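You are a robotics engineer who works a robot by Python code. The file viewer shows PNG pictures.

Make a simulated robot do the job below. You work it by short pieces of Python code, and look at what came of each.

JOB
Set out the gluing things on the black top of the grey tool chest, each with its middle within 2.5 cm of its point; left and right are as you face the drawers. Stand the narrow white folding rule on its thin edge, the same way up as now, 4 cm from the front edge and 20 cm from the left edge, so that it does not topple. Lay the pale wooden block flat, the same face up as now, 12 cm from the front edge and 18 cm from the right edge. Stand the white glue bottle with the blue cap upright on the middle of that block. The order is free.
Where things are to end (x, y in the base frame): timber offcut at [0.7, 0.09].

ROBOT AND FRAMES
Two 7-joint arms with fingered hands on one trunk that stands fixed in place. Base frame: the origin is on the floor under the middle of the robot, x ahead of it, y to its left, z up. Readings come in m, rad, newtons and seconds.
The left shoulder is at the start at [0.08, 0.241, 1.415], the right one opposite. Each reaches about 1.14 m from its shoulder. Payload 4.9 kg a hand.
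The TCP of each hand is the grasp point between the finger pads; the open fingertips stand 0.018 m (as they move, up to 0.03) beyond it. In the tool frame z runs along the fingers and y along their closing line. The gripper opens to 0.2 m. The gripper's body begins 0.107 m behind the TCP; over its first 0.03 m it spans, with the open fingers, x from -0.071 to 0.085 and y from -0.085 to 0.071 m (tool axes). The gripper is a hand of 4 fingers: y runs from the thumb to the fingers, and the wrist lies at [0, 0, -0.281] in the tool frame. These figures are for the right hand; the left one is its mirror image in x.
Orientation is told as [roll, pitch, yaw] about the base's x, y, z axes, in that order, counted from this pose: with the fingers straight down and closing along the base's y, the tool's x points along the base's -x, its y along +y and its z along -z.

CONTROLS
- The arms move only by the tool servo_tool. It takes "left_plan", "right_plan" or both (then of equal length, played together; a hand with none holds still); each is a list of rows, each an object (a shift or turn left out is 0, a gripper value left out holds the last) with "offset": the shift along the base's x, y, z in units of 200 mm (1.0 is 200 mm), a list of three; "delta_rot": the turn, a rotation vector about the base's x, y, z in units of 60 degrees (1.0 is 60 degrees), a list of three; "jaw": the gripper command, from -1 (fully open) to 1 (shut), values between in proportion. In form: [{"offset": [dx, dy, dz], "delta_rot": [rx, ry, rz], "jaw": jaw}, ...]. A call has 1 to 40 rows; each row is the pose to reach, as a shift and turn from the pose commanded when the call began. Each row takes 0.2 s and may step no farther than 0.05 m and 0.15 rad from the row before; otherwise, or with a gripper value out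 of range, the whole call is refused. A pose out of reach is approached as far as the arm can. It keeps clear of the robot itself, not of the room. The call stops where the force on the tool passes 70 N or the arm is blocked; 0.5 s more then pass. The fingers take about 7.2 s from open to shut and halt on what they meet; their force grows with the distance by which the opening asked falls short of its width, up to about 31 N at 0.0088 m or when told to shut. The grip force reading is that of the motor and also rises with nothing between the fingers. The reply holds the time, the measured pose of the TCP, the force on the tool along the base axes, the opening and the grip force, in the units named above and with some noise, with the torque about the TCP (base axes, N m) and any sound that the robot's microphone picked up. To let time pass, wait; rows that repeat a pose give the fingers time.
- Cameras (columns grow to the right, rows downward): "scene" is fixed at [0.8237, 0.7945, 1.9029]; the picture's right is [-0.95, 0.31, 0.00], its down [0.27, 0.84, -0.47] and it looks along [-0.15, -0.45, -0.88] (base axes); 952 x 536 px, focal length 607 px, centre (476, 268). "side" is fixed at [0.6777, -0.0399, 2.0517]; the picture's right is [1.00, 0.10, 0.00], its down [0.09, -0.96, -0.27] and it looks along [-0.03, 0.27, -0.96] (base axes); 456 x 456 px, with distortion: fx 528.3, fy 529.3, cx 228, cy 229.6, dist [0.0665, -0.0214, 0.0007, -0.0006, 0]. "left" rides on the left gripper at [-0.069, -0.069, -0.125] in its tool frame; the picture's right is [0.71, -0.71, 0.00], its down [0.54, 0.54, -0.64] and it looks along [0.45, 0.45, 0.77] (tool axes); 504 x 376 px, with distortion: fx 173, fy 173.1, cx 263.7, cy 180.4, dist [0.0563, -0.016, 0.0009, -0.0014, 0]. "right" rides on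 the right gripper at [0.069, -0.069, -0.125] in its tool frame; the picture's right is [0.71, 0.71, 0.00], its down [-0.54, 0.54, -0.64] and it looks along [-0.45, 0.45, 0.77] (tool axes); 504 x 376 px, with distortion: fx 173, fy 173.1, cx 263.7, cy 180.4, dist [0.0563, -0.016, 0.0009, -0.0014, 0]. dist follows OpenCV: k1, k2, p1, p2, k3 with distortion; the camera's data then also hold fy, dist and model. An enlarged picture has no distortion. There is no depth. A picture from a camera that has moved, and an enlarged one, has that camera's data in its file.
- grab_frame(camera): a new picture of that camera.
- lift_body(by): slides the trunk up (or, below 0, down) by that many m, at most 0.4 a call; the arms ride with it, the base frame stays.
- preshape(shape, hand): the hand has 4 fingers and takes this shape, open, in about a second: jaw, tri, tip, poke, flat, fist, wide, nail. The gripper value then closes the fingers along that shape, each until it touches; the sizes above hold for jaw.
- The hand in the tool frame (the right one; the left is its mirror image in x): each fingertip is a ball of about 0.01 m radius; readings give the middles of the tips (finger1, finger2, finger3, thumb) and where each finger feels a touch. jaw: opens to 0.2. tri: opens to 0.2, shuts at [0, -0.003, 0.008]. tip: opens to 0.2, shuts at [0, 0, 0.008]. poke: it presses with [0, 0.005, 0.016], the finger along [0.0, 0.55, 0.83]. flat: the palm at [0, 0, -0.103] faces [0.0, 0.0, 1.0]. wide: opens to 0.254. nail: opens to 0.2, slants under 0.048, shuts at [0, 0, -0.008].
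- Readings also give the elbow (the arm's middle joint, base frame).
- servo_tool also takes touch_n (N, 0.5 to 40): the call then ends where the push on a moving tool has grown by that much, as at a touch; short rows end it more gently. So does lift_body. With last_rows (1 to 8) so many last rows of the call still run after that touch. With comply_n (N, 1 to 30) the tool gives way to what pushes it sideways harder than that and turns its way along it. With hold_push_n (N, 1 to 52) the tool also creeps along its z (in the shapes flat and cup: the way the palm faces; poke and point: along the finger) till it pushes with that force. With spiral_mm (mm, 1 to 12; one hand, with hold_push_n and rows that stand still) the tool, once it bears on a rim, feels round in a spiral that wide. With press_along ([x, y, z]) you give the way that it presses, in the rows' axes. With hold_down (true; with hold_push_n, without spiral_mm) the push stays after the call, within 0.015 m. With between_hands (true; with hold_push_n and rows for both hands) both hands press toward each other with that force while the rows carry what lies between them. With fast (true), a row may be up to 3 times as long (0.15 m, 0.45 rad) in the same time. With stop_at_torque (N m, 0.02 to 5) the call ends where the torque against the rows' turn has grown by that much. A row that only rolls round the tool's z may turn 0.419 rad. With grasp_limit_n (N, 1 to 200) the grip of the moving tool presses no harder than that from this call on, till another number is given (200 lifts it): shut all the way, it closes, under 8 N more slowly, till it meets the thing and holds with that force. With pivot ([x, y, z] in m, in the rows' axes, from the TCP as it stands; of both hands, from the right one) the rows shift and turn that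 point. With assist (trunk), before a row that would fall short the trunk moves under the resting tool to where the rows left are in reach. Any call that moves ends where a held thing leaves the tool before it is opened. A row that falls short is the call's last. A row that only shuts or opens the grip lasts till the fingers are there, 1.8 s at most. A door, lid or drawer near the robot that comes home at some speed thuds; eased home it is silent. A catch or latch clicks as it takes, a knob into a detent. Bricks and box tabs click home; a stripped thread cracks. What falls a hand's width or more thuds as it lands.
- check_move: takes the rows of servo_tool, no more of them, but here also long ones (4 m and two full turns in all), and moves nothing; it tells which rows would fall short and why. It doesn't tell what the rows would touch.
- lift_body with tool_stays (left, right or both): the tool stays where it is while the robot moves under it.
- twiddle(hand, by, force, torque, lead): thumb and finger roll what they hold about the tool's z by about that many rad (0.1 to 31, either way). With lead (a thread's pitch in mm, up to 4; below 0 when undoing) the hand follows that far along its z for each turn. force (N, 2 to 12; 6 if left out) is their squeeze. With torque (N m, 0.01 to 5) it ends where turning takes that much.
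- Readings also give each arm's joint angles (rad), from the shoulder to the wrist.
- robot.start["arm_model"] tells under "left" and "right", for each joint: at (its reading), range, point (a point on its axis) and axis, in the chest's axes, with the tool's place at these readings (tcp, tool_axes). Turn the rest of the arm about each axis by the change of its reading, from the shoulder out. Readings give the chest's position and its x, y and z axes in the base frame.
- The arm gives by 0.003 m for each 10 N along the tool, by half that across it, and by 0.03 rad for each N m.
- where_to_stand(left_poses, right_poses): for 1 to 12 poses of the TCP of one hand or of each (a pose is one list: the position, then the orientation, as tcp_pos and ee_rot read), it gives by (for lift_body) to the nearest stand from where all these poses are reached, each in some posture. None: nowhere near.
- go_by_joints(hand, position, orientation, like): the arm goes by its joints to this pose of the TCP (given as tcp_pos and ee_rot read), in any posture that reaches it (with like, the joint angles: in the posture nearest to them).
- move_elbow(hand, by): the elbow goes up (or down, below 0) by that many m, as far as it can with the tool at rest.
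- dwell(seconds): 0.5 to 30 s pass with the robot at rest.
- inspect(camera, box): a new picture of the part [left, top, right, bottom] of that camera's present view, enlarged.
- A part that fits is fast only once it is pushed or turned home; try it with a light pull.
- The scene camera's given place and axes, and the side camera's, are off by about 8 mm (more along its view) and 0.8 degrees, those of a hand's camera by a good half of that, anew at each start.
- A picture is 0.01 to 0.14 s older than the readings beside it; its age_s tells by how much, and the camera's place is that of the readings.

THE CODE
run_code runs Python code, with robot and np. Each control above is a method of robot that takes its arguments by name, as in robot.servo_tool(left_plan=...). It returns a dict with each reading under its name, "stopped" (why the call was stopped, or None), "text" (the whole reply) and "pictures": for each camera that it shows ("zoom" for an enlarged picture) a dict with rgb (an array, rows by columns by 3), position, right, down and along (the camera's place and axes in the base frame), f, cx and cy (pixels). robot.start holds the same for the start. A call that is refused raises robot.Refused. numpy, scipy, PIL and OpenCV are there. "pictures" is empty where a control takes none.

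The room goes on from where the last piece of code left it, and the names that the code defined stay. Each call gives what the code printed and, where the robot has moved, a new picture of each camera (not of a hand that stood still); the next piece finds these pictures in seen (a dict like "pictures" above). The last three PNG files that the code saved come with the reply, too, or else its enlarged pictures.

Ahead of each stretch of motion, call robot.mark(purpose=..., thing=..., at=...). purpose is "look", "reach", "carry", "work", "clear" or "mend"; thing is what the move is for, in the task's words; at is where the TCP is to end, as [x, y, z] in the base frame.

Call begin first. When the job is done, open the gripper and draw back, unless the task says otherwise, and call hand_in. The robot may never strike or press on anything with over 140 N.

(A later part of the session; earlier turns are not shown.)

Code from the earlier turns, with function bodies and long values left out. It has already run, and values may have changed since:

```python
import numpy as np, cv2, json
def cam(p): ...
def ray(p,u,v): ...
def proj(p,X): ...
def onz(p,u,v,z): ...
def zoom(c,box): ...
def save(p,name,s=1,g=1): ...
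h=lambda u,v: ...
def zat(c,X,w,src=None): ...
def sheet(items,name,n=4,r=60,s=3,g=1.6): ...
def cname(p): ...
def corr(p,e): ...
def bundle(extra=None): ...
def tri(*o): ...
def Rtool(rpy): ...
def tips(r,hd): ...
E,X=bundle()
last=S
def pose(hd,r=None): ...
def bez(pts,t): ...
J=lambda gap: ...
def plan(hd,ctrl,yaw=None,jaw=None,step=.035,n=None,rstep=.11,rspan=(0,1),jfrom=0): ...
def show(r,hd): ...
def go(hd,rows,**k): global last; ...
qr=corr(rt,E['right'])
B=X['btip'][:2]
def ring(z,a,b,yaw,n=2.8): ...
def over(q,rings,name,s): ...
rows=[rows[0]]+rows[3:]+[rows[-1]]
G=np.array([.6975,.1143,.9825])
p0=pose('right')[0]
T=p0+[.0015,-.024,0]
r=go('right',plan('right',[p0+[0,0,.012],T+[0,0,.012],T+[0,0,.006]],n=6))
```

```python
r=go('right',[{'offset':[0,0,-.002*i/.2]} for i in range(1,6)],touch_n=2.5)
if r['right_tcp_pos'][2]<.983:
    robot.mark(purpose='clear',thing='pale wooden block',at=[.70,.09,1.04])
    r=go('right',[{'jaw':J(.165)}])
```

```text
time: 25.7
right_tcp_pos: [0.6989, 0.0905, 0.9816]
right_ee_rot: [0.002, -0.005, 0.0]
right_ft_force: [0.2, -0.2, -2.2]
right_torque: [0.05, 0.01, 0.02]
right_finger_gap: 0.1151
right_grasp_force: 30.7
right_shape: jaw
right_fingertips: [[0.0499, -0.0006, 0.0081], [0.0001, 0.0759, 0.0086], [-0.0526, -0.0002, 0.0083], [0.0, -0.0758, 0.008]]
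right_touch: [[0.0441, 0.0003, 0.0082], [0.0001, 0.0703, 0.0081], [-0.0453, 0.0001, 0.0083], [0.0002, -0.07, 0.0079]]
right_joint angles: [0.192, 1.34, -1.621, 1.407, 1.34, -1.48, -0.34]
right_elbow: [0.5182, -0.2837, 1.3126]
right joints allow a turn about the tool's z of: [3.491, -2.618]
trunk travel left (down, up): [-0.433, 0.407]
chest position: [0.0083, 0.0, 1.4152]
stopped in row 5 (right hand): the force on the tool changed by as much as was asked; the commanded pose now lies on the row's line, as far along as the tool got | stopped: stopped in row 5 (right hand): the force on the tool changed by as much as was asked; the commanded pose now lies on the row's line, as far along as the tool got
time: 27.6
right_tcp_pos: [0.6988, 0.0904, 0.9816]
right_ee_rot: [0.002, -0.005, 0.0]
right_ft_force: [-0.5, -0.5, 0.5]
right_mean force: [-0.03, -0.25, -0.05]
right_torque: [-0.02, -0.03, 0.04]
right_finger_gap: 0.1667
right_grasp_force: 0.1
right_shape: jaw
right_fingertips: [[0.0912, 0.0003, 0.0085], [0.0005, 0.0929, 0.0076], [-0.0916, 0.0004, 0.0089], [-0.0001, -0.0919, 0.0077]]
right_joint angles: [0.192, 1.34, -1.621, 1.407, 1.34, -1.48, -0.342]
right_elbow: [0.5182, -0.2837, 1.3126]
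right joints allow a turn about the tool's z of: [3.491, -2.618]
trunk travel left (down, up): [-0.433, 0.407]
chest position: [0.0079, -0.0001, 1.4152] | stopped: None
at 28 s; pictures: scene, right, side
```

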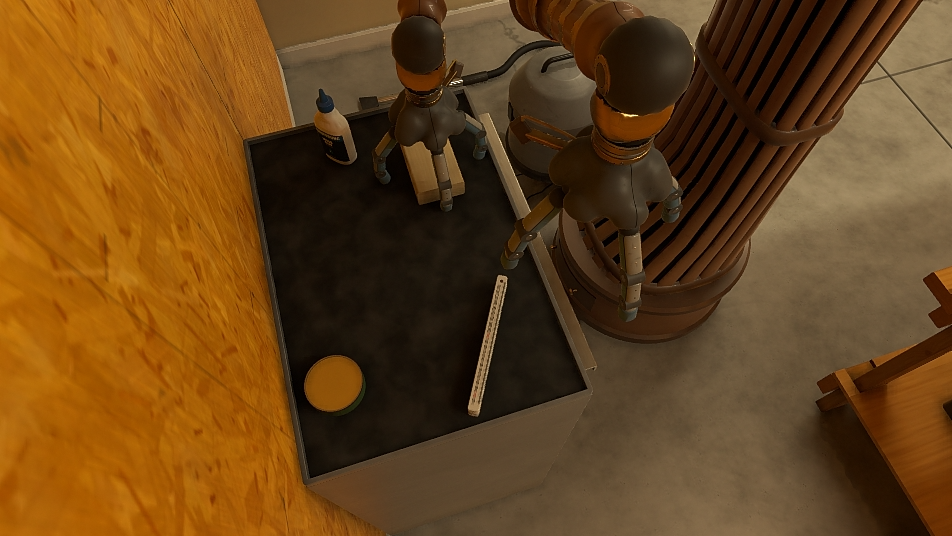

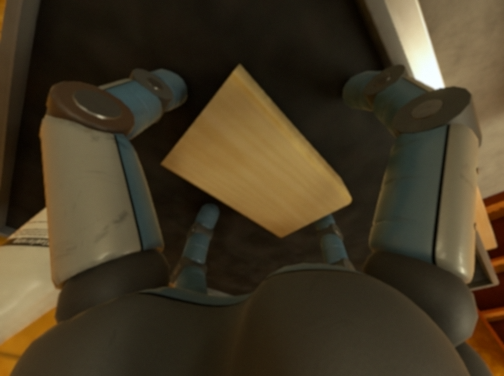

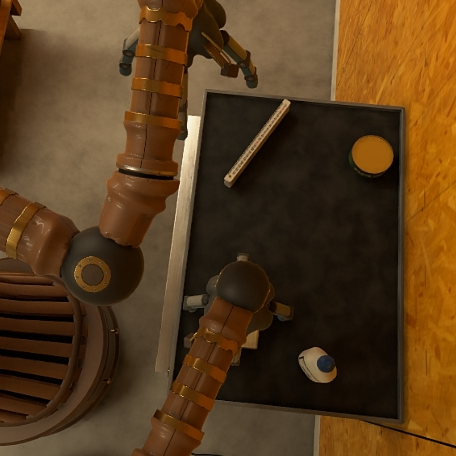

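```python
for a,b,z in [((415,313),(569,323),1.045),((421,243),(562,253),.972)]:
    A=onz(qr,*h(*a),z);Bb=onz(qr,*h(*b),z);d=A-Bb;print(np.degrees(np.arctan2(d[1],d[0])),A,Bb)
kz=zoom('scene',[350,115,520,211]);save(kz,'a.png',g=1.5)
p0=pose('right')[0];H=np.r_[B,1.135];YB=np.radians(38)
rows=plan('right',[p0+[0,0,.12],p0+[-.02,.01,.24],[.80,.03,1.24],H+[0,0,.08],H],yaw=YB,jaw=J(.11),jfrom=.28,rspan=(.2,.9),step=.035)
for w in rows:
    p=p0+np.array(w['offset'])*.2;y=w['delta_rot'][2]*np.pi/3;m=9
    for k in range(4):
        e=np.array([np.cos(y+k*np.pi/2),np.sin(y+k*np.pi/2),0])
        for rad,dz in [(.092,-.008),(.065,-.008),(.108,.012),(.112,.04)]:
            f=p+e*rad+[0,0,dz]
            for zb,rb in [(z,.033) for z in np.arange(.96,1.07,.01)]+[(1.08,.025),(1.105,.015),(1.132,.004)]:
                m=min(m,np.hypot(max(np.linalg.norm(f[:2]-B)-rb,0),f[2]-zb)-.012)
    print(p,round(np.degrees(y)),w.get('jaw'),round(m,3))
print(robot.check_move(right_plan=rows)['text'])
```

```text
-49.07157842059919 [ 0.859  -0.0358  1.045 ] [0.8229 0.0059 1.045 ]
-49.291373413779084 [ 0.8667 -0.0305  0.972 ] [0.8292 0.0131 0.972 ]
[0.6988 0.0904 0.9852] 0 None 0.057
[0.6987 0.0904 0.9954] 0 None 0.057
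[0.6985 0.0905 1.0114] 0 None 0.057
[0.6983 0.0906 1.0324] 0 None 0.058
[0.6985 0.0904 1.0575] 0 None 0.059
[0.7    0.0893 1.0859] 3 None 0.068
[0.7044 0.0866 1.1164] 7 -0.09999999999999987 0.08
[0.7136 0.0811 1.1471] 12 -0.09999999999999987 0.093
[0.7292 0.0719 1.175 ] 16 -0.09999999999999987 0.094
[0.7516 0.059  1.1959] 21 -0.09999999999999987 0.081
[0.7781 0.0439 1.207 ] 25 -0.09999999999999987 0.072
[0.8049 0.0288 1.2077] 29 -0.09999999999999987 0.062
[0.8284 0.0157 1.1989] 33 -0.09999999999999987 0.056
[0.845  0.0065 1.1828] 37 -0.09999999999999987 0.053
[0.8537 0.0018 1.1643] 38 -0.09999999999999987 0.05
[0.8569 0.0001 1.1488] 38 -0.09999999999999987 0.049
[ 0.8576 -0.0003  1.1386] 38 -0.09999999999999987 0.044
[ 0.8576 -0.0003  1.135 ] 38 -0.09999999999999987 0.043
every row is in reach
right fingertips at the last pose, as now bent (base frame): [[0.785, -0.056, 1.126], [0.8, 0.074, 1.126], [0.929, 0.056, 1.125], [0.914, -0.072, 1.126]]
at 28 s; pictures: scene, side, a.png
```

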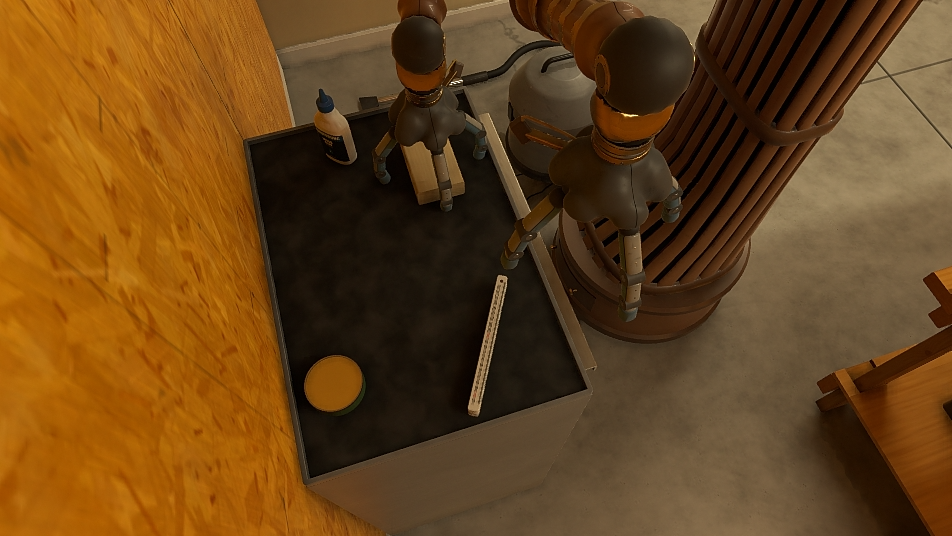

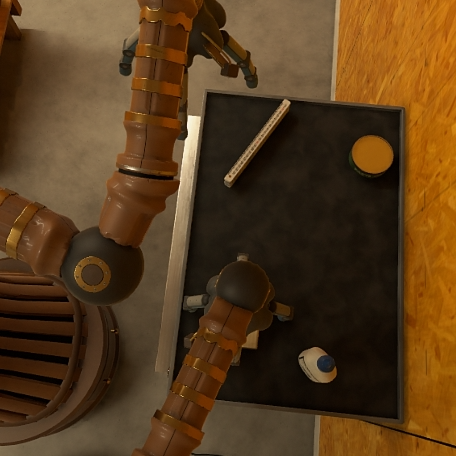

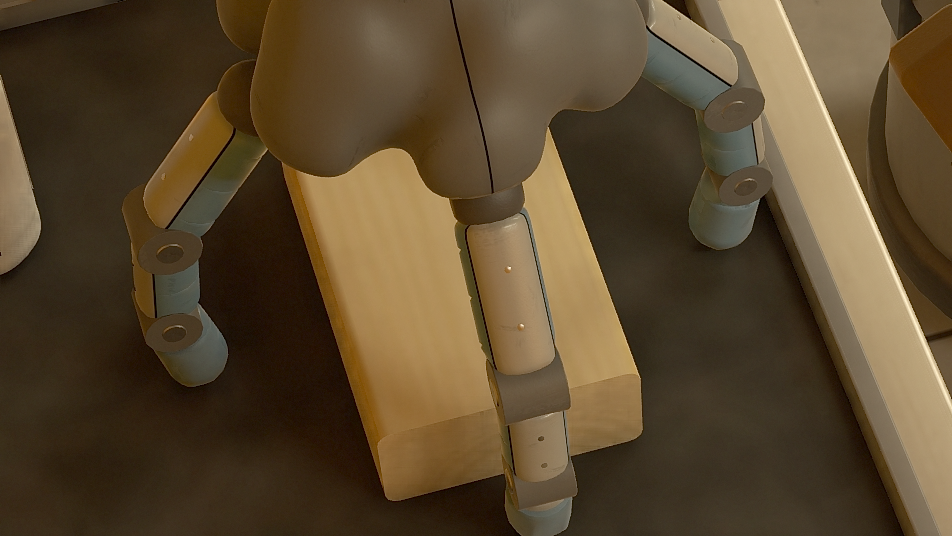

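```python
YB=np.radians(39.5)
rows=plan('right',[p0+[0,0,.12],p0+[-.01,.005,.22],[.80,.03,1.22],H+[0,0,.07],H],yaw=YB,jaw=J(.11),jfrom=.28,rspan=(.2,.9),step=.035)
robot.mark(purpose='reach',thing='white glue bottle',at=[B[0],B[1],1.043])
r=go('right',rows)
b2=zoom('right',[150,70,380,242]);s2=zoom('scene',[250,60,500,201])
by=np.radians(-50.5)
rings=[ring(z,.0328,.0195,by) for z in (.961,1.055)]+[ring(z,.0145,.0145,0,2) for z in (1.091,1.1055)]+[ring(1.132,.003,.003,0,2)]
over(corr(b2,E['right']),rings,'a.png',2);save(s2,'b.png',g=1.4)
```

```text
time: 31.4
right_tcp_pos: [0.8572, -0.0003, 1.1332]
right_ee_rot: [0.001, 0.006, 0.685]
right_ft_force: [0.1, -0.1, 0.0]
right_torque: [-0.01, -0.02, -0.01]
right_finger_gap: 0.1089
right_grasp_force: 0.0
right_shape: jaw
right_fingertips: [[0.0644, -0.0001, 0.0077], [0.0002, 0.065, 0.0078], [-0.065, 0.0003, 0.0091], [-0.0007, -0.0649, 0.0094]]
right_joint angles: [0.136, 1.529, -1.47, 0.916, 1.475, -1.627, -1.482]
right_elbow: [0.5274, -0.2609, 1.4031]
right joints allow a turn about the tool's z of: [4.538, -1.396]
trunk travel left (down, up): [-0.433, 0.407]
chest position: [0.0085, -0.0003, 1.4153] | stopped: None
at 31 s; pictures: scene, right, side, a.png, b.png
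```

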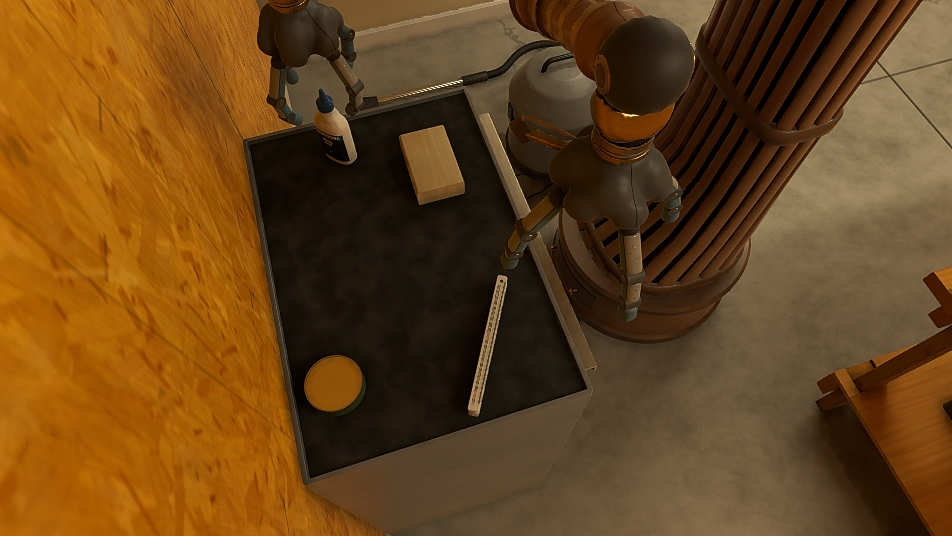

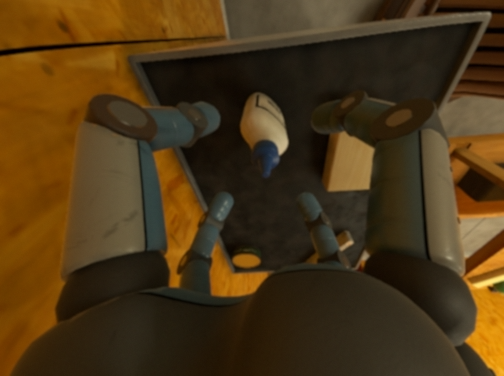

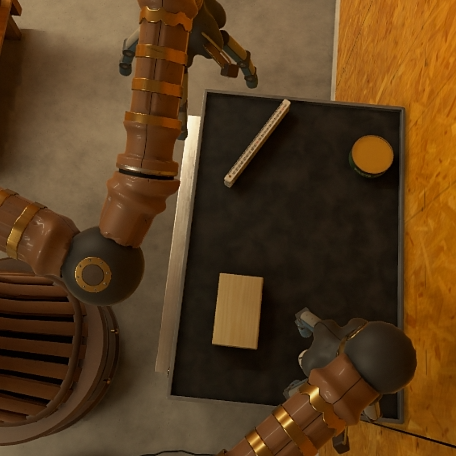

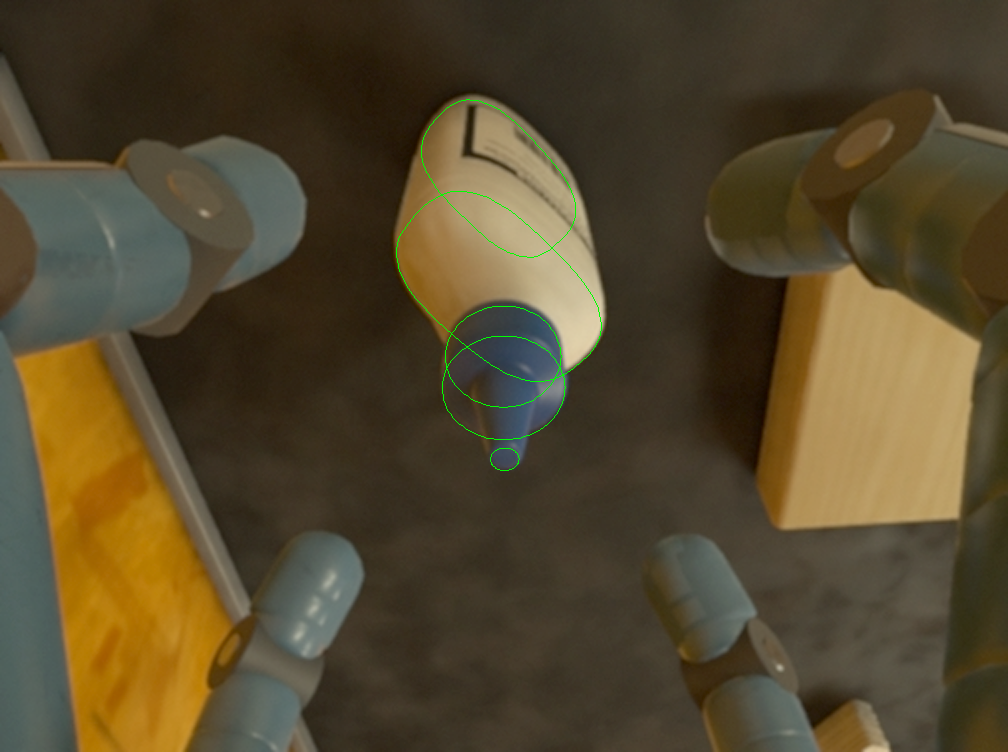

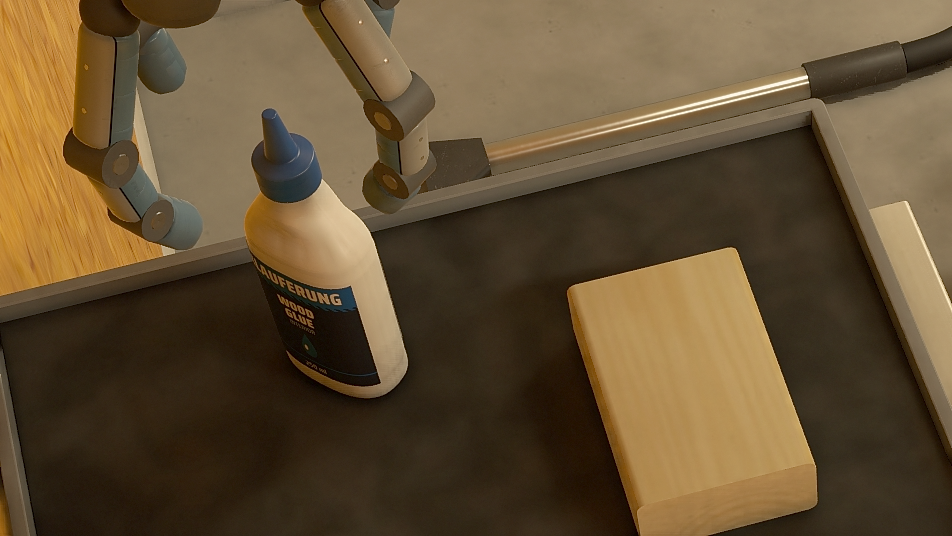

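```python
q=corr(s2,E['scene']);c=np.array([onz(q,u,v,.9958) for u,v in [(735,246),(567,288),(637,509),(817,463)]]);K2=c.mean(0);print('block',K2)
G=np.array([.8574,-.0008,1.044])
r=go('right',plan('right',[G],yaw=YB,step=.025),touch_n=4)
if r['stopped'] is None:
    r=go('right',[{'jaw':1}]*2)
g1=zoom('scene',[250,50,450,180]);g2=zoom('right',[130,90,400,290])
save(g1,'a.png',g=1.5);save(g2,'b.png',s=2,g=1.4)
```

```text
block [0.6989 0.0912 0.9958]
time: 36.0
right_tcp_pos: [0.8585, 0.0007, 1.045]
right_ee_rot: [0.0, 0.002, 0.692]
right_ft_force: [0.3, 0.0, 0.4]
right_torque: [-0.02, 0.02, -0.05]
right_finger_gap: 0.1089
right_grasp_force: 0.1
right_shape: jaw
right_fingertips: [[0.0644, -0.0001, 0.0077], [0.0002, 0.065, 0.0078], [-0.065, 0.0003, 0.0091], [-0.0007, -0.0649, 0.0094]]
right_joint angles: [0.126, 1.433, -1.517, 0.888, 1.426, -1.524, -1.501]
right_elbow: [0.5257, -0.2563, 1.3566]
right joints allow a turn about the tool's z of: [4.538, -1.396]
trunk travel left (down, up): [-0.433, 0.407]
chest position: [0.0099, 0.0012, 1.413] | stopped: None
time: 39.6
right_tcp_pos: [0.8582, 0.0009, 1.0452]
right_ee_rot: [0.0, 0.001, 0.692]
right_ft_force: [-1.0, -0.2, 1.0]
right_mean force: [-0.11, 0.07, 0.0]
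right_torque: [-0.01, 0.01, 0.0]
right_finger_gap: 0.0526
right_grasp_force: 31.3
right_shape: jaw
right_fingertips: [[0.0287, -0.0001, 0.0075], [0.0006, 0.041, 0.0069], [-0.0257, 0.0, 0.0079], [-0.0005, -0.0362, 0.0073]]
right_touch: [[0.0219, 0.0009, 0.0067], [0.0003, 0.0345, 0.0076], [-0.0212, -0.0003, 0.008], [0.0004, -0.0294, 0.0062]]
right_joint angles: [0.127, 1.433, -1.517, 0.894, 1.426, -1.524, -1.499]
right_elbow: [0.525, -0.2552, 1.3544]
right joints allow a turn about the tool's z of: [4.538, -1.396]
trunk travel left (down, up): [-0.433, 0.407]
chest position: [0.0102, 0.0011, 1.413] | stopped: None
at 40 s; pictures: scene, right, side, a.png, b.png
```

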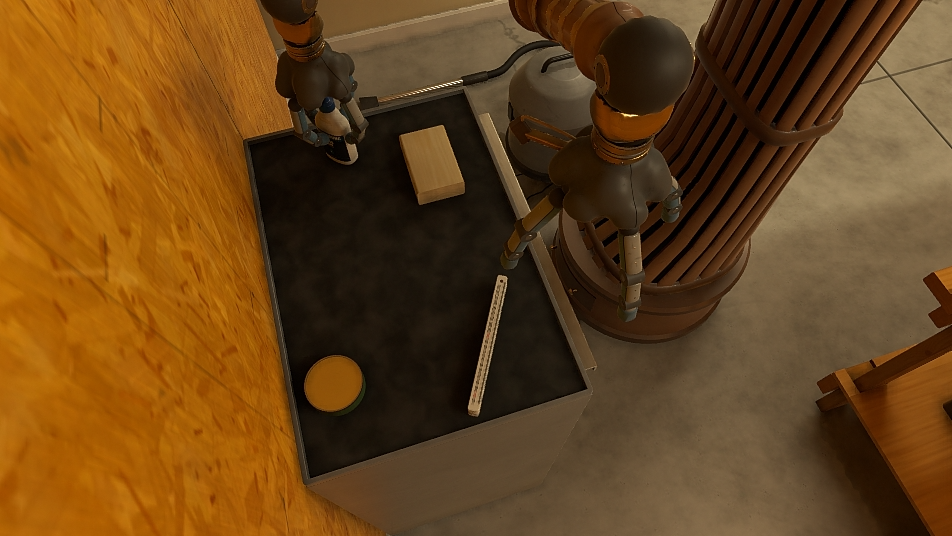

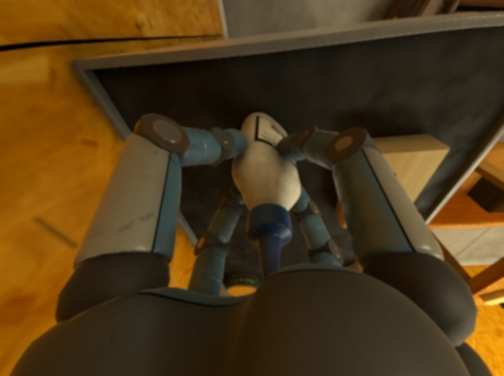

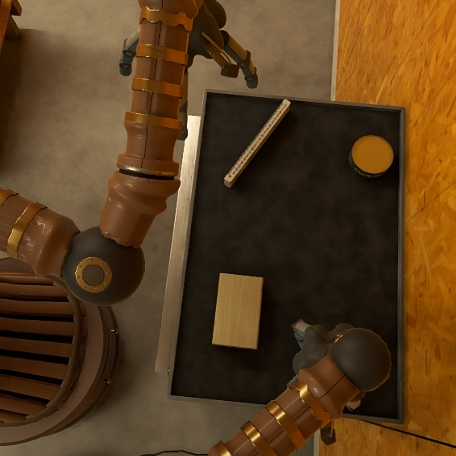

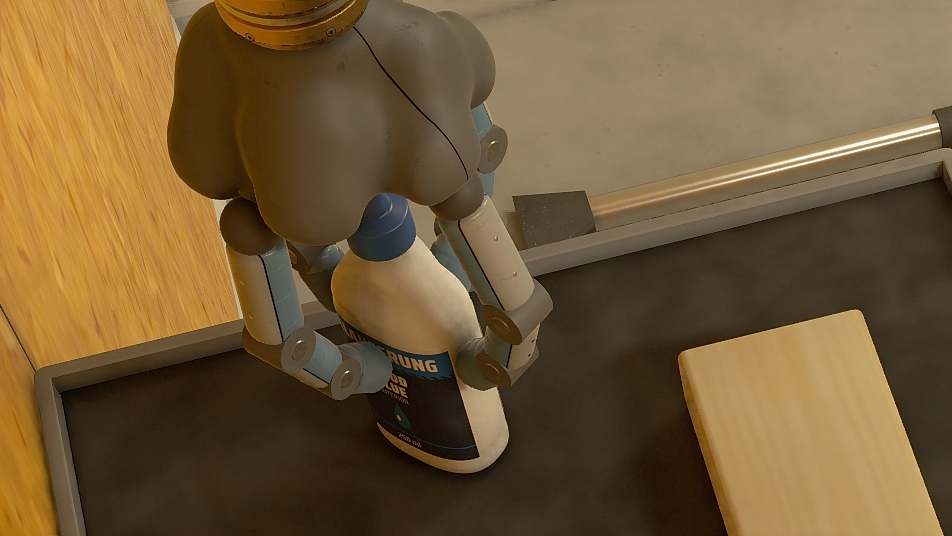

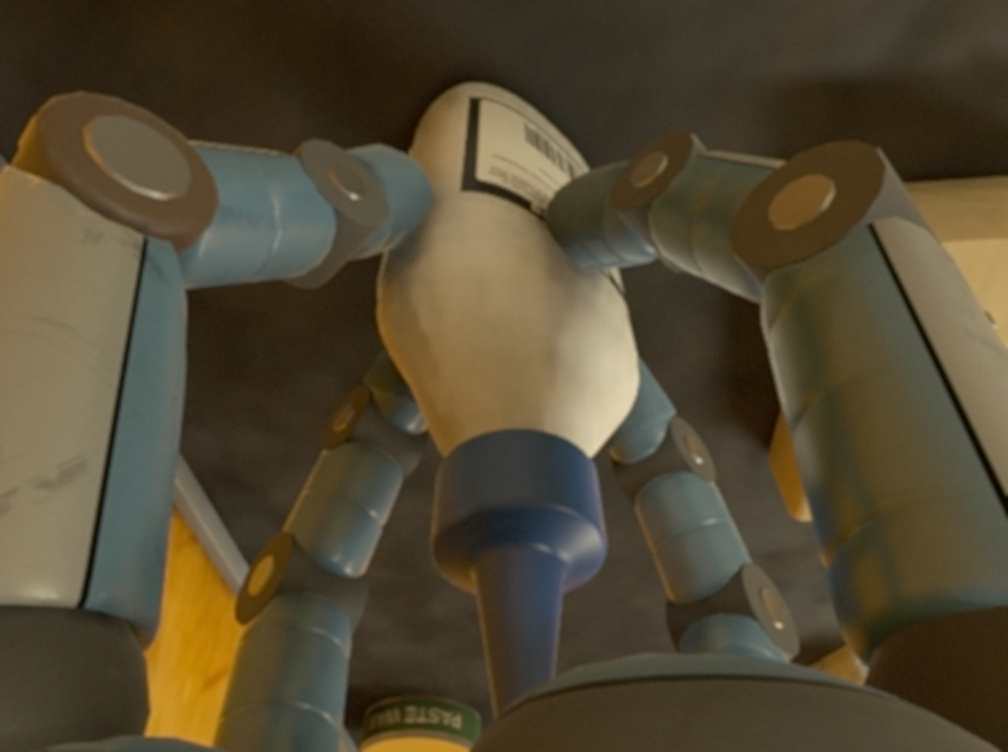

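```python
tp=tips(last,'right');p0=pose('right')[0];zG=p0[2]
ft=np.array(last['right_fingertips']);off=Rtool(last['right_ee_rot'])@np.array([(ft[0,0]+ft[2,0])/2,(ft[1,1]+ft[3,1])/2,0]);print(off)
T=np.array([.6995-off[0],.0905-off[1],zG+.0405])
robot.mark(purpose='carry',thing='white glue bottle',at=T.tolist())
r=go('right',plan('right',[p0+[0,0,.015]],n=4))
g3=zoom('scene',[250,50,450,180]);g4=zoom('right',[130,90,400,290])
B0=B.copy();B=(pose('right')[0]+off)[:2];dz=pose('right')[0][2]-zG
rings=[ring(z+dz,.0328,.0195,by) for z in (.961,1.055)]+[ring(z+dz,.0145,.0145,0,2) for z in (1.091,1.1055)]
over(corr(g3,E['scene']),rings,'a.png',1);over(corr(g4,E['right']),rings,'b.png',2)
```

```text
[-0.0027  0.0009  0.    ]
time: 40.9
right_tcp_pos: [0.8583, -0.0002, 1.0602]
right_ee_rot: [0.0, 0.002, 0.692]
right_ft_force: [0.0, 0.4, -2.4]
right_torque: [0.02, -0.02, 0.02]
right_finger_gap: 0.0526
right_grasp_force: 31.0
right_shape: jaw
right_fingertips: [[0.0287, -0.0001, 0.0075], [0.0006, 0.041, 0.0069], [-0.0257, 0.0, 0.0079], [-0.0005, -0.0362, 0.0073]]
right_touch: [[0.0207, -0.0006, 0.0071], [-0.0005, 0.0349, 0.0068], [-0.0197, -0.0007, 0.0074], [0.0005, -0.0301, 0.0068]]
right_joint angles: [0.134, 1.456, -1.522, 0.908, 1.445, -1.534, -1.491]
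right_elbow: [0.5288, -0.2581, 1.3656]
right joints allow a turn about the tool's z of: [4.538, -1.396]
trunk travel left (down, up): [-0.433, 0.407]
chest position: [0.0083, 0.0012, 1.4147] | stopped: None
at 41 s; pictures: scene, right, side, a.png, b.png
```

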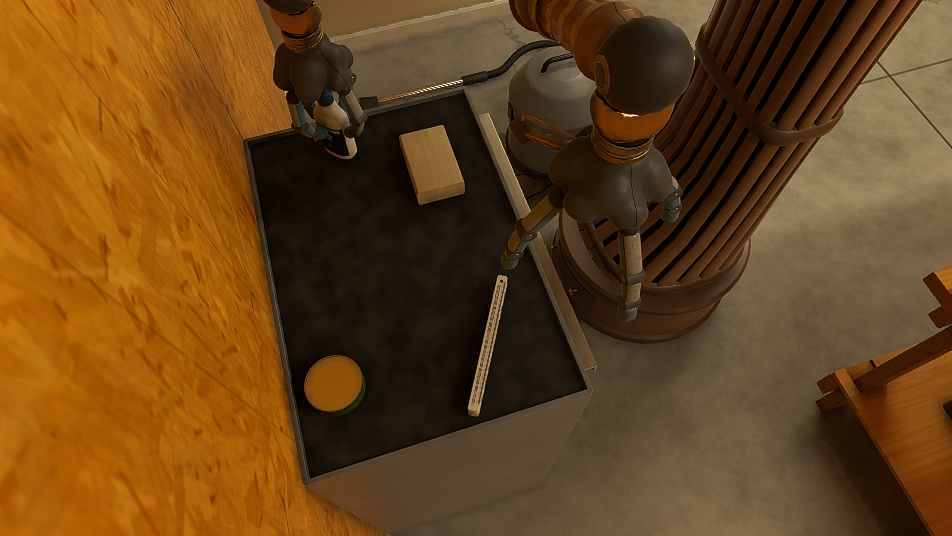

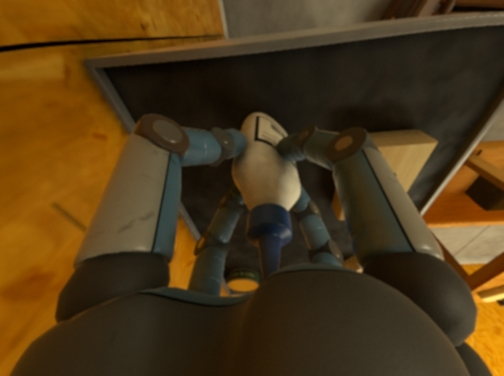

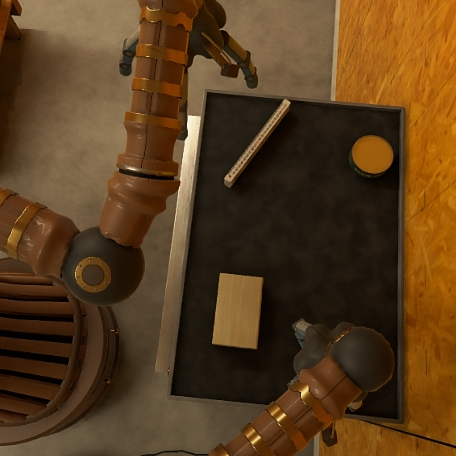

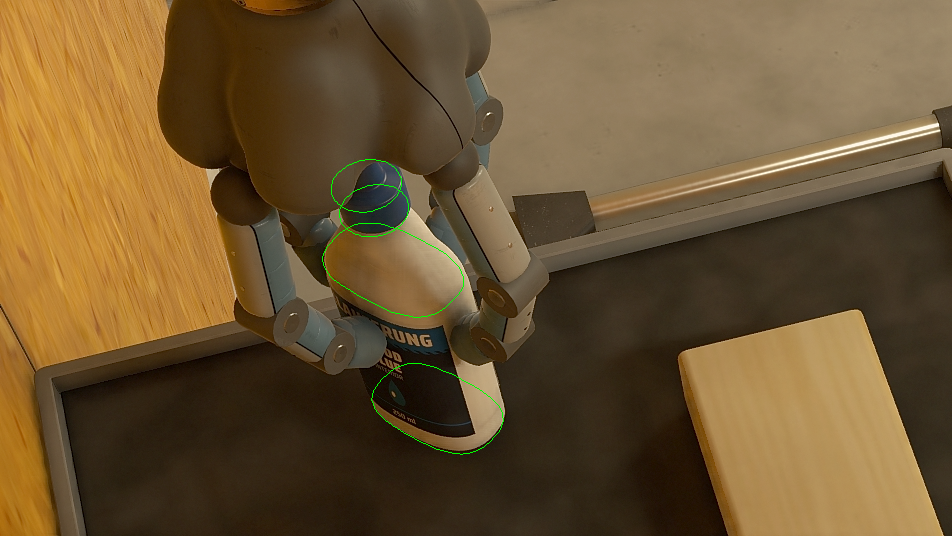

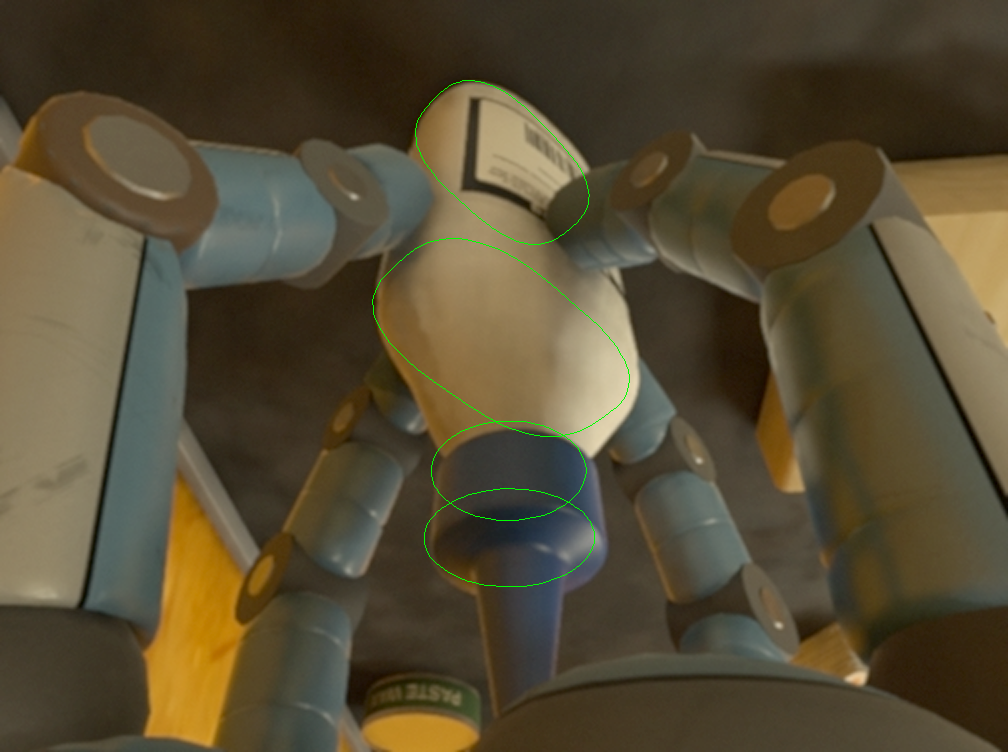

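```python
p0=pose('right')[0];T=np.array([.6992-off[0],.0908-off[1],zG+.0405])
rows=plan('right',[p0+[0,0,.07],T+[.02,-.01,.05],T+[0,0,.035],T+[0,0,.010]],step=.022)
for w in rows:
    p=p0+np.array(w['offset'])*.2
    assert p[0]>.80 or p[2]-zG>.049,p
r=go('right',rows)
if r['stopped'] is None:
    r=go('right',[{'offset':[0,0,-.002*i/.2]} for i in range(1,9)],touch_n=3)
save(zoom('scene',[320,60,540,215]),'a.png',g=1.5);save(zoom('right',[130,70,400,290]),'b.png',s=2,g=1.4)
```

```text
time: 45.2
right_tcp_pos: [0.701, 0.0894, 1.0957]
right_ee_rot: [0.0, 0.002, 0.692]
right_ft_force: [0.4, 0.5, -2.7]
right_torque: [-0.02, -0.03, 0.01]
right_finger_gap: 0.0526
right_grasp_force: 30.8
right_shape: jaw
right_fingertips: [[0.0287, -0.0001, 0.0075], [0.0006, 0.041, 0.0069], [-0.0257, 0.0, 0.0079], [-0.0005, -0.0362, 0.0073]]
right_touch: [[0.0209, 0.0011, 0.0067], [0.0007, 0.0352, 0.0066], [-0.0201, 0.0005, 0.0081], [0.0, -0.0296, 0.0063]]
right_joint angles: [0.201, 1.48, -1.531, 1.454, 1.471, -1.599, -1.014]
right_elbow: [0.5265, -0.2895, 1.3725]
right joints allow a turn about the tool's z of: [4.189, -1.92]
trunk travel left (down, up): [-0.433, 0.407]
chest position: [0.0083, 0.002, 1.4122] | stopped: None
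time: 47.0
right_tcp_pos: [0.7017, 0.09, 1.0814]
right_ee_rot: [0.0, 0.002, 0.692]
right_ft_force: [0.2, 0.1, 0.6]
right_torque: [0.0, 0.05, -0.03]
right_finger_gap: 0.0526
right_grasp_force: 30.6
right_shape: jaw
right_fingertips: [[0.0287, -0.0001, 0.0075], [0.0006, 0.041, 0.0069], [-0.0257, 0.0, 0.0079], [-0.0005, -0.0362, 0.0073]]
right_touch: [[0.0208, 0.0012, 0.0068], [-0.0003, 0.0339, 0.007], [-0.0203, 0.0007, 0.0077], [-0.0006, -0.0299, 0.007]]
right_joint angles: [0.201, 1.461, -1.539, 1.45, 1.452, -1.587, -1.016]
right_elbow: [0.5235, -0.2895, 1.3643]
right joints allow a turn about the tool's z of: [4.189, -1.92]
trunk travel left (down, up): [-0.433, 0.407]
chest position: [0.0082, 0.002, 1.4123] | stopped: None
at 47 s; pictures: scene, right, side, a.png, b.png
```

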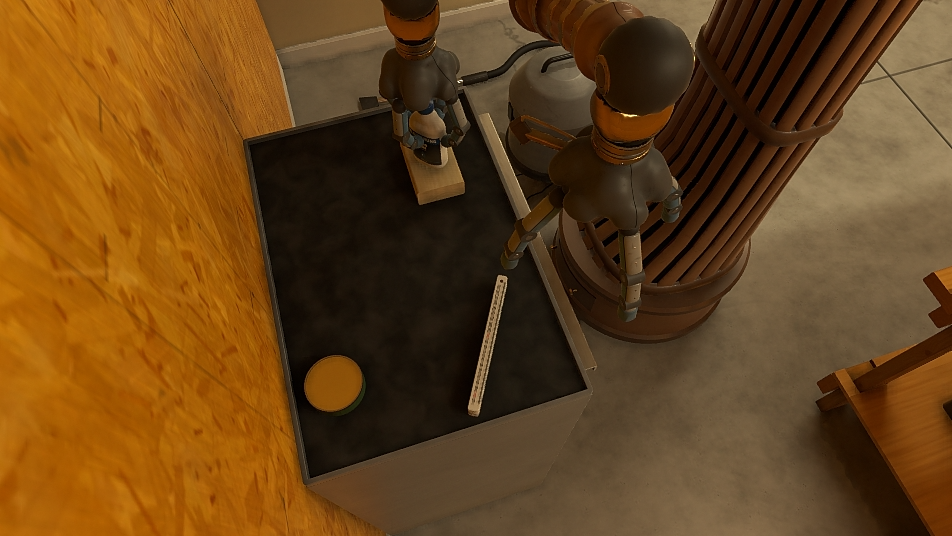

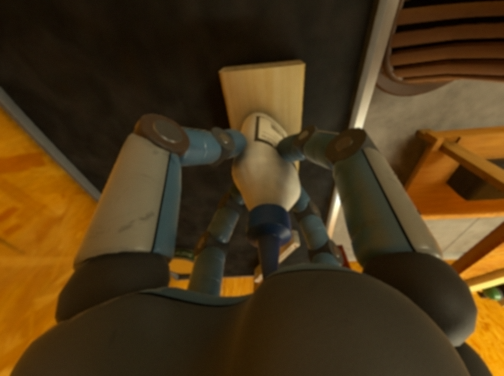

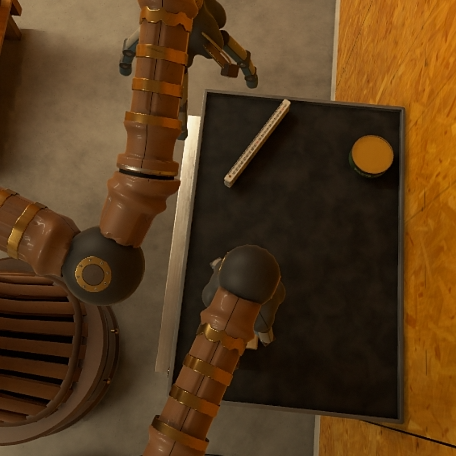

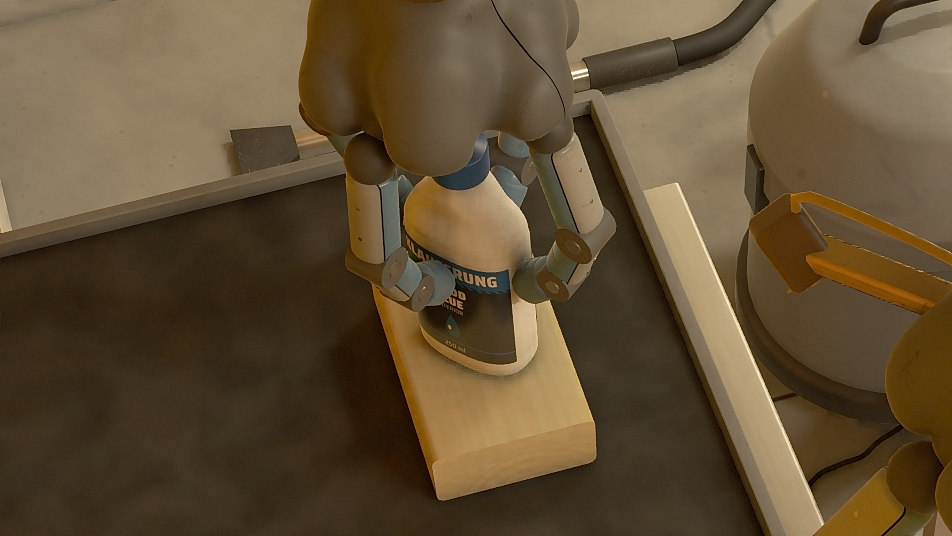

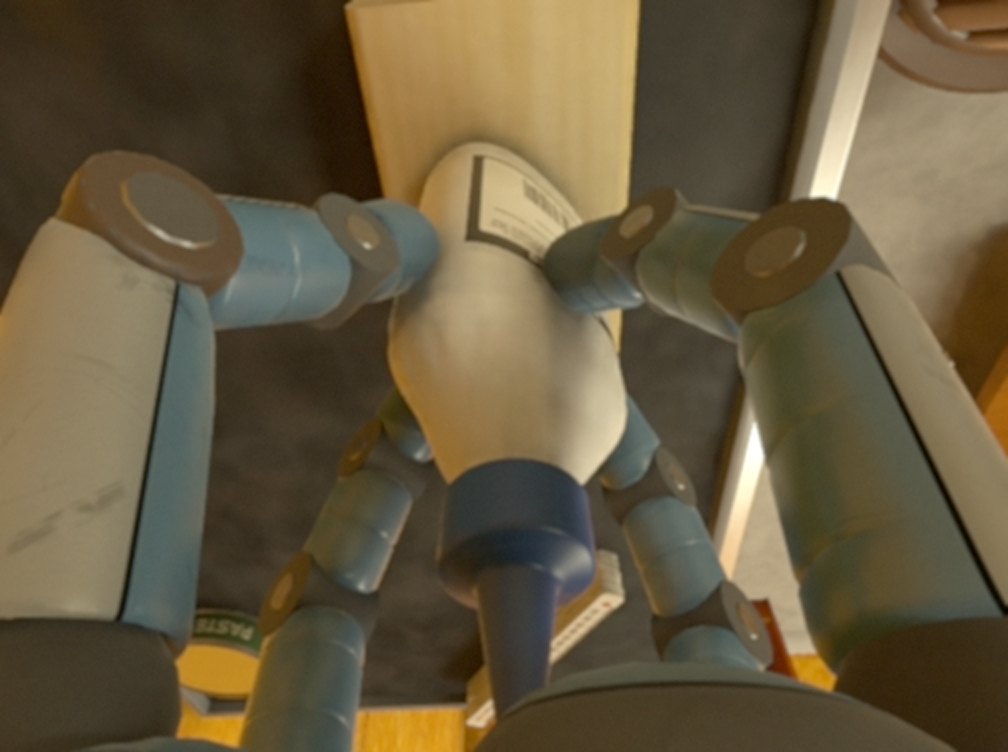

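```python
OUT=np.array([.70,-.13,1.25])
robot.mark(purpose='clear',thing='white glue bottle',at=OUT.tolist())
r=go('right',[{'jaw':J(.125)}])
p0=pose('right')[0]
rows=plan('right',[p0+[0,0,.10],p0+[0,0,.18],p0+[0,0,.19],OUT],step=.035)
for w in rows: print(p0+np.array(w['offset'])*.2)
ck=robot.check_move(right_plan=rows)['text'];print(ck)
if r['right_finger_gap']>.1 and ck.startswith('every'):
    r=go('right',rows)
```

```text
time: 48.8
right_tcp_pos: [0.7019, 0.0904, 1.0802]
right_ee_rot: [0.0, 0.002, 0.692]
right_ft_force: [0.0, -0.1, 0.3]
right_mean force: [0.12, -0.11, 0.82]
right_torque: [0.01, -0.01, 0.02]
right_finger_gap: 0.1257
right_grasp_force: 0.1
right_shape: jaw
right_fingertips: [[0.0715, 0.0, 0.0082], [-0.0001, 0.073, 0.0078], [-0.0718, -0.0012, 0.0081], [0.0001, -0.0732, 0.0083]]
right_joint angles: [0.201, 1.459, -1.541, 1.449, 1.452, -1.585, -1.018]
right_elbow: [0.5203, -0.2877, 1.3628]
right joints allow a turn about the tool's z of: [4.189, -1.92]
trunk travel left (down, up): [-0.433, 0.407]
chest position: [0.008, 0.002, 1.4122] | stopped: None
[0.7019 0.0904 1.0843]
[0.7019 0.0904 1.096 ]
[0.7019 0.0904 1.1141]
[0.7019 0.0903 1.1376]
[0.7019 0.0897 1.1655]
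[0.7019 0.0874 1.1964]
[0.7018 0.0782 1.2282]
[0.7016 0.0527 1.25  ]
[0.7013 0.0192 1.2569]
[ 0.701  -0.014   1.2578]
[ 0.7007 -0.045   1.2567]
[ 0.7005 -0.0728  1.2548]
[ 0.7003 -0.0962  1.253 ]
[ 0.7001 -0.1143  1.2514]
[ 0.7    -0.1259  1.2504]
[ 0.7  -0.13  1.25]
every row is in reach
right fingertips at the last pose, as now bent (base frame): [[0.644, -0.176, 1.241], [0.652, -0.073, 1.241], [0.755, -0.084, 1.242], [0.746, -0.186, 1.241]]
time: 53.1
right_tcp_pos: [0.6997, -0.1311, 1.2509]
right_ee_rot: [-0.001, -0.001, 0.691]
right_ft_force: [0.6, -0.3, 0.7]
right_torque: [-0.01, 0.03, 0.01]
right_finger_gap: 0.1253
right_grasp_force: 0.0
right_shape: jaw
right_fingertips: [[0.0715, 0.0, 0.0082], [-0.0007, 0.0734, 0.0082], [-0.0718, -0.0012, 0.0081], [0.0001, -0.0732, 0.0083]]
right_joint angles: [0.627, 1.653, -1.386, 1.691, 1.67, -1.74, -1.182]
right_elbow: [0.4661, -0.4661, 1.4588]
right joints allow a turn about the tool's z of: [4.363, -1.745]
trunk travel left (down, up): [-0.433, 0.407]
chest position: [0.0085, -0.0007, 1.4149] | stopped: None
at 53 s; pictures: scene, right, side
```

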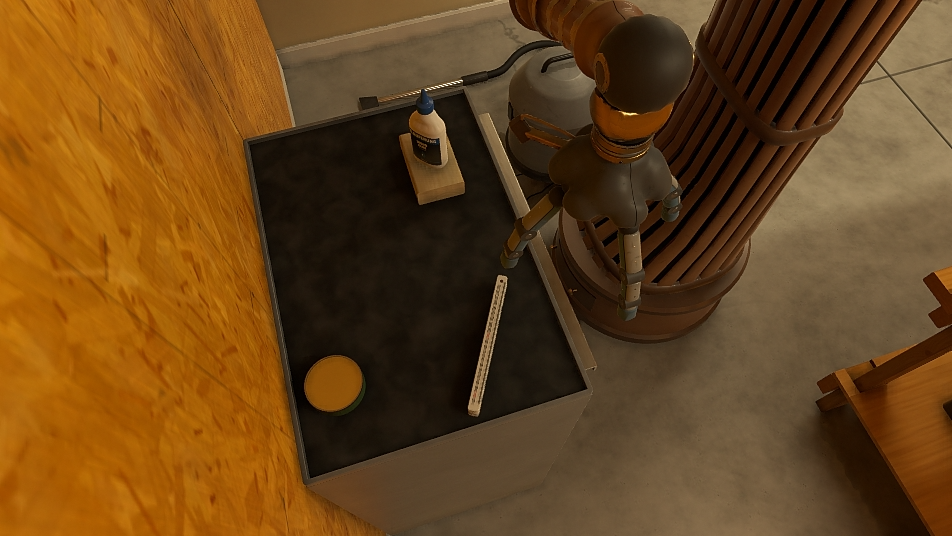

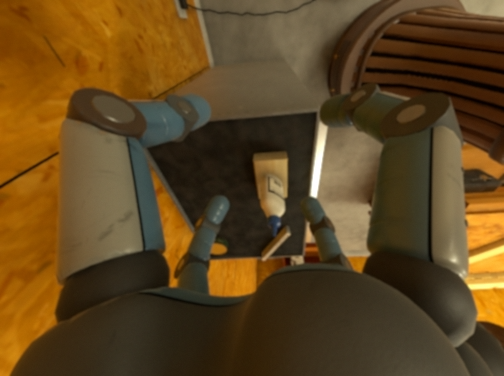

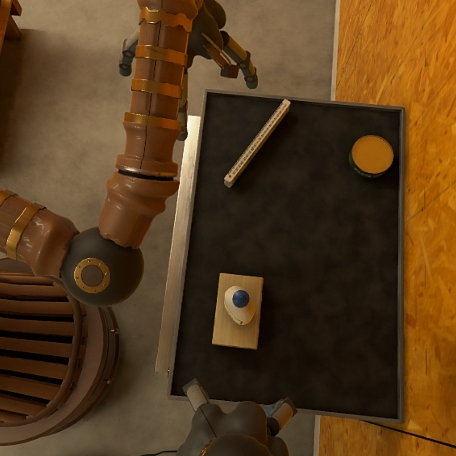

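```python
RC=(X['rendA']+X['rendB'])/2;d=X['rendB']-X['rendA'];RH=np.arctan2(d[1],d[0]);YR=RH-np.pi/4;print(RC,np.degrees(RH))
H=np.r_[RC[:2],1.035];p0=pose('left')[0]
rows=plan('left',[p0+[.08,0,-.04],H+[0,0,.08],H],yaw=YR,jaw=J(.07),n=19,rspan=(0,.85))
ex=[{'offset':((np.array(p)-p0)/.2).tolist(),'delta_rot':[0,0,y/(np.pi/3)]} for p,y in [(np.r_[RC[:2],.988],YR),([.66,.43,1.02],YR+.26),([.62,.388,.988],np.pi/4),([.58,.46,1.18],np.pi/4)]]
print(robot.check_move(left_plan=rows+ex)['text'])
```

```text
[0.7084 0.4643 0.9921] 60.074324918632534
every row is in reach
left fingertips at the last pose, as now bent (base frame): [[0.656, 0.537, 1.172], [0.5, 0.537, 1.172], [0.5, 0.382, 1.172], [0.656, 0.382, 1.172]]
at 53 s; pictures: scene, side
```

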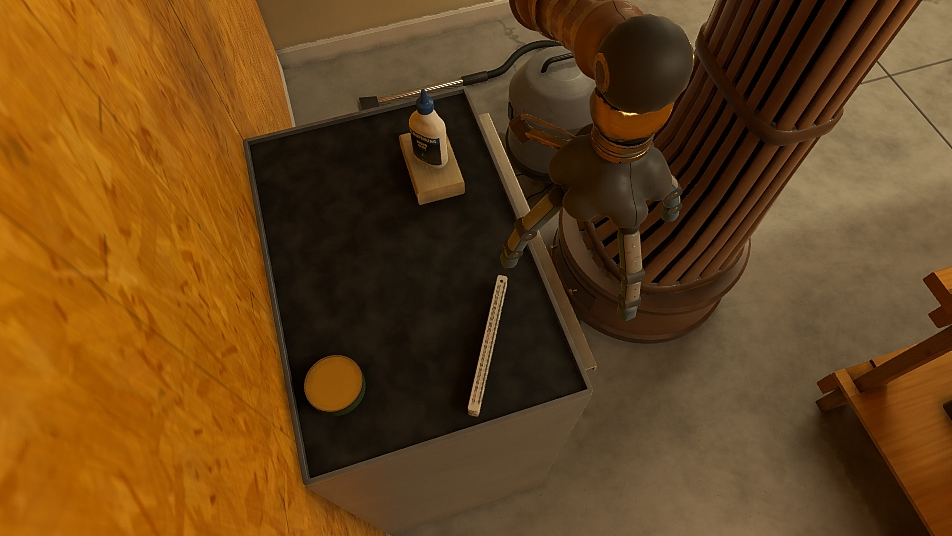

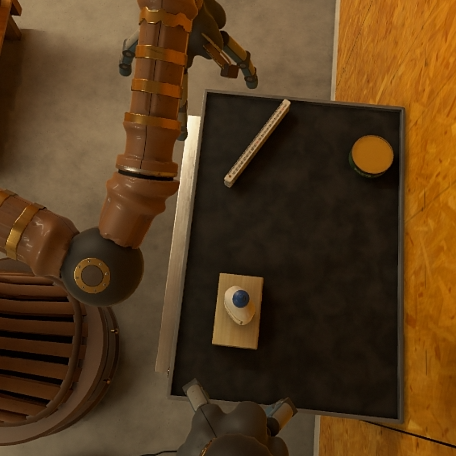

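```python
robot.mark(purpose='reach',thing='white folding rule',at=[RC[0],RC[1],.987])
r=go('left',rows);print(tips(r,'left'))
def rrect(c,hd,z):
    e=np.array([np.cos(hd),np.sin(hd)]);n=np.array([-e[1],e[0]])
    return np.array([np.r_[c[:2]+a*.1165*e+b*.008*n,z] for a,b in [(1,1),(1,-1),(-1,-1),(-1,1)]])
l1=zoom('left',[120,40,410,256]);s1=zoom('scene',[340,260,640,429])
over(corr(l1,E['left']),[rrect(RC,RH,.9921),rrect(RC,RH,.957)],'a.png',2);over(corr(s1,E['scene']),[rrect(RC,RH,.9921)],'b.png',1)
```

```text
time: 57.8
left_tcp_pos: [0.7069, 0.4638, 1.0339]
left_ee_rot: [0.001, 0.002, 0.261]
left_ft_force: [0.4, -0.1, 0.4]
left_torque: [0.0, -0.02, -0.03]
left_finger_gap: 0.0714
left_grasp_force: 0.1
left_shape: jaw
left_fingertips: [[-0.0449, 0.0001, 0.0085], [0.0002, 0.0449, 0.0083], [0.0442, 0.0004, 0.0073], [0.0007, -0.0449, 0.008]]
left_joint angles: [-0.417, 1.384, 1.583, 1.578, -1.382, -1.557, 0.67]
left_elbow: [0.5005, 0.1008, 1.3329]
left joints allow a turn about the tool's z of: [3.84, -2.269]
trunk travel left (down, up): [-0.433, 0.407]
chest position: [0.009, -0.0006, 1.4148] | stopped: None
[[0.7502 0.4755 1.0253]
 [0.6951 0.5071 1.0256]
 [0.6641 0.4528 1.0267]
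 [0.7178 0.4202 1.0259]]
at 58 s; pictures: scene, left, side, a.png, b.png
```

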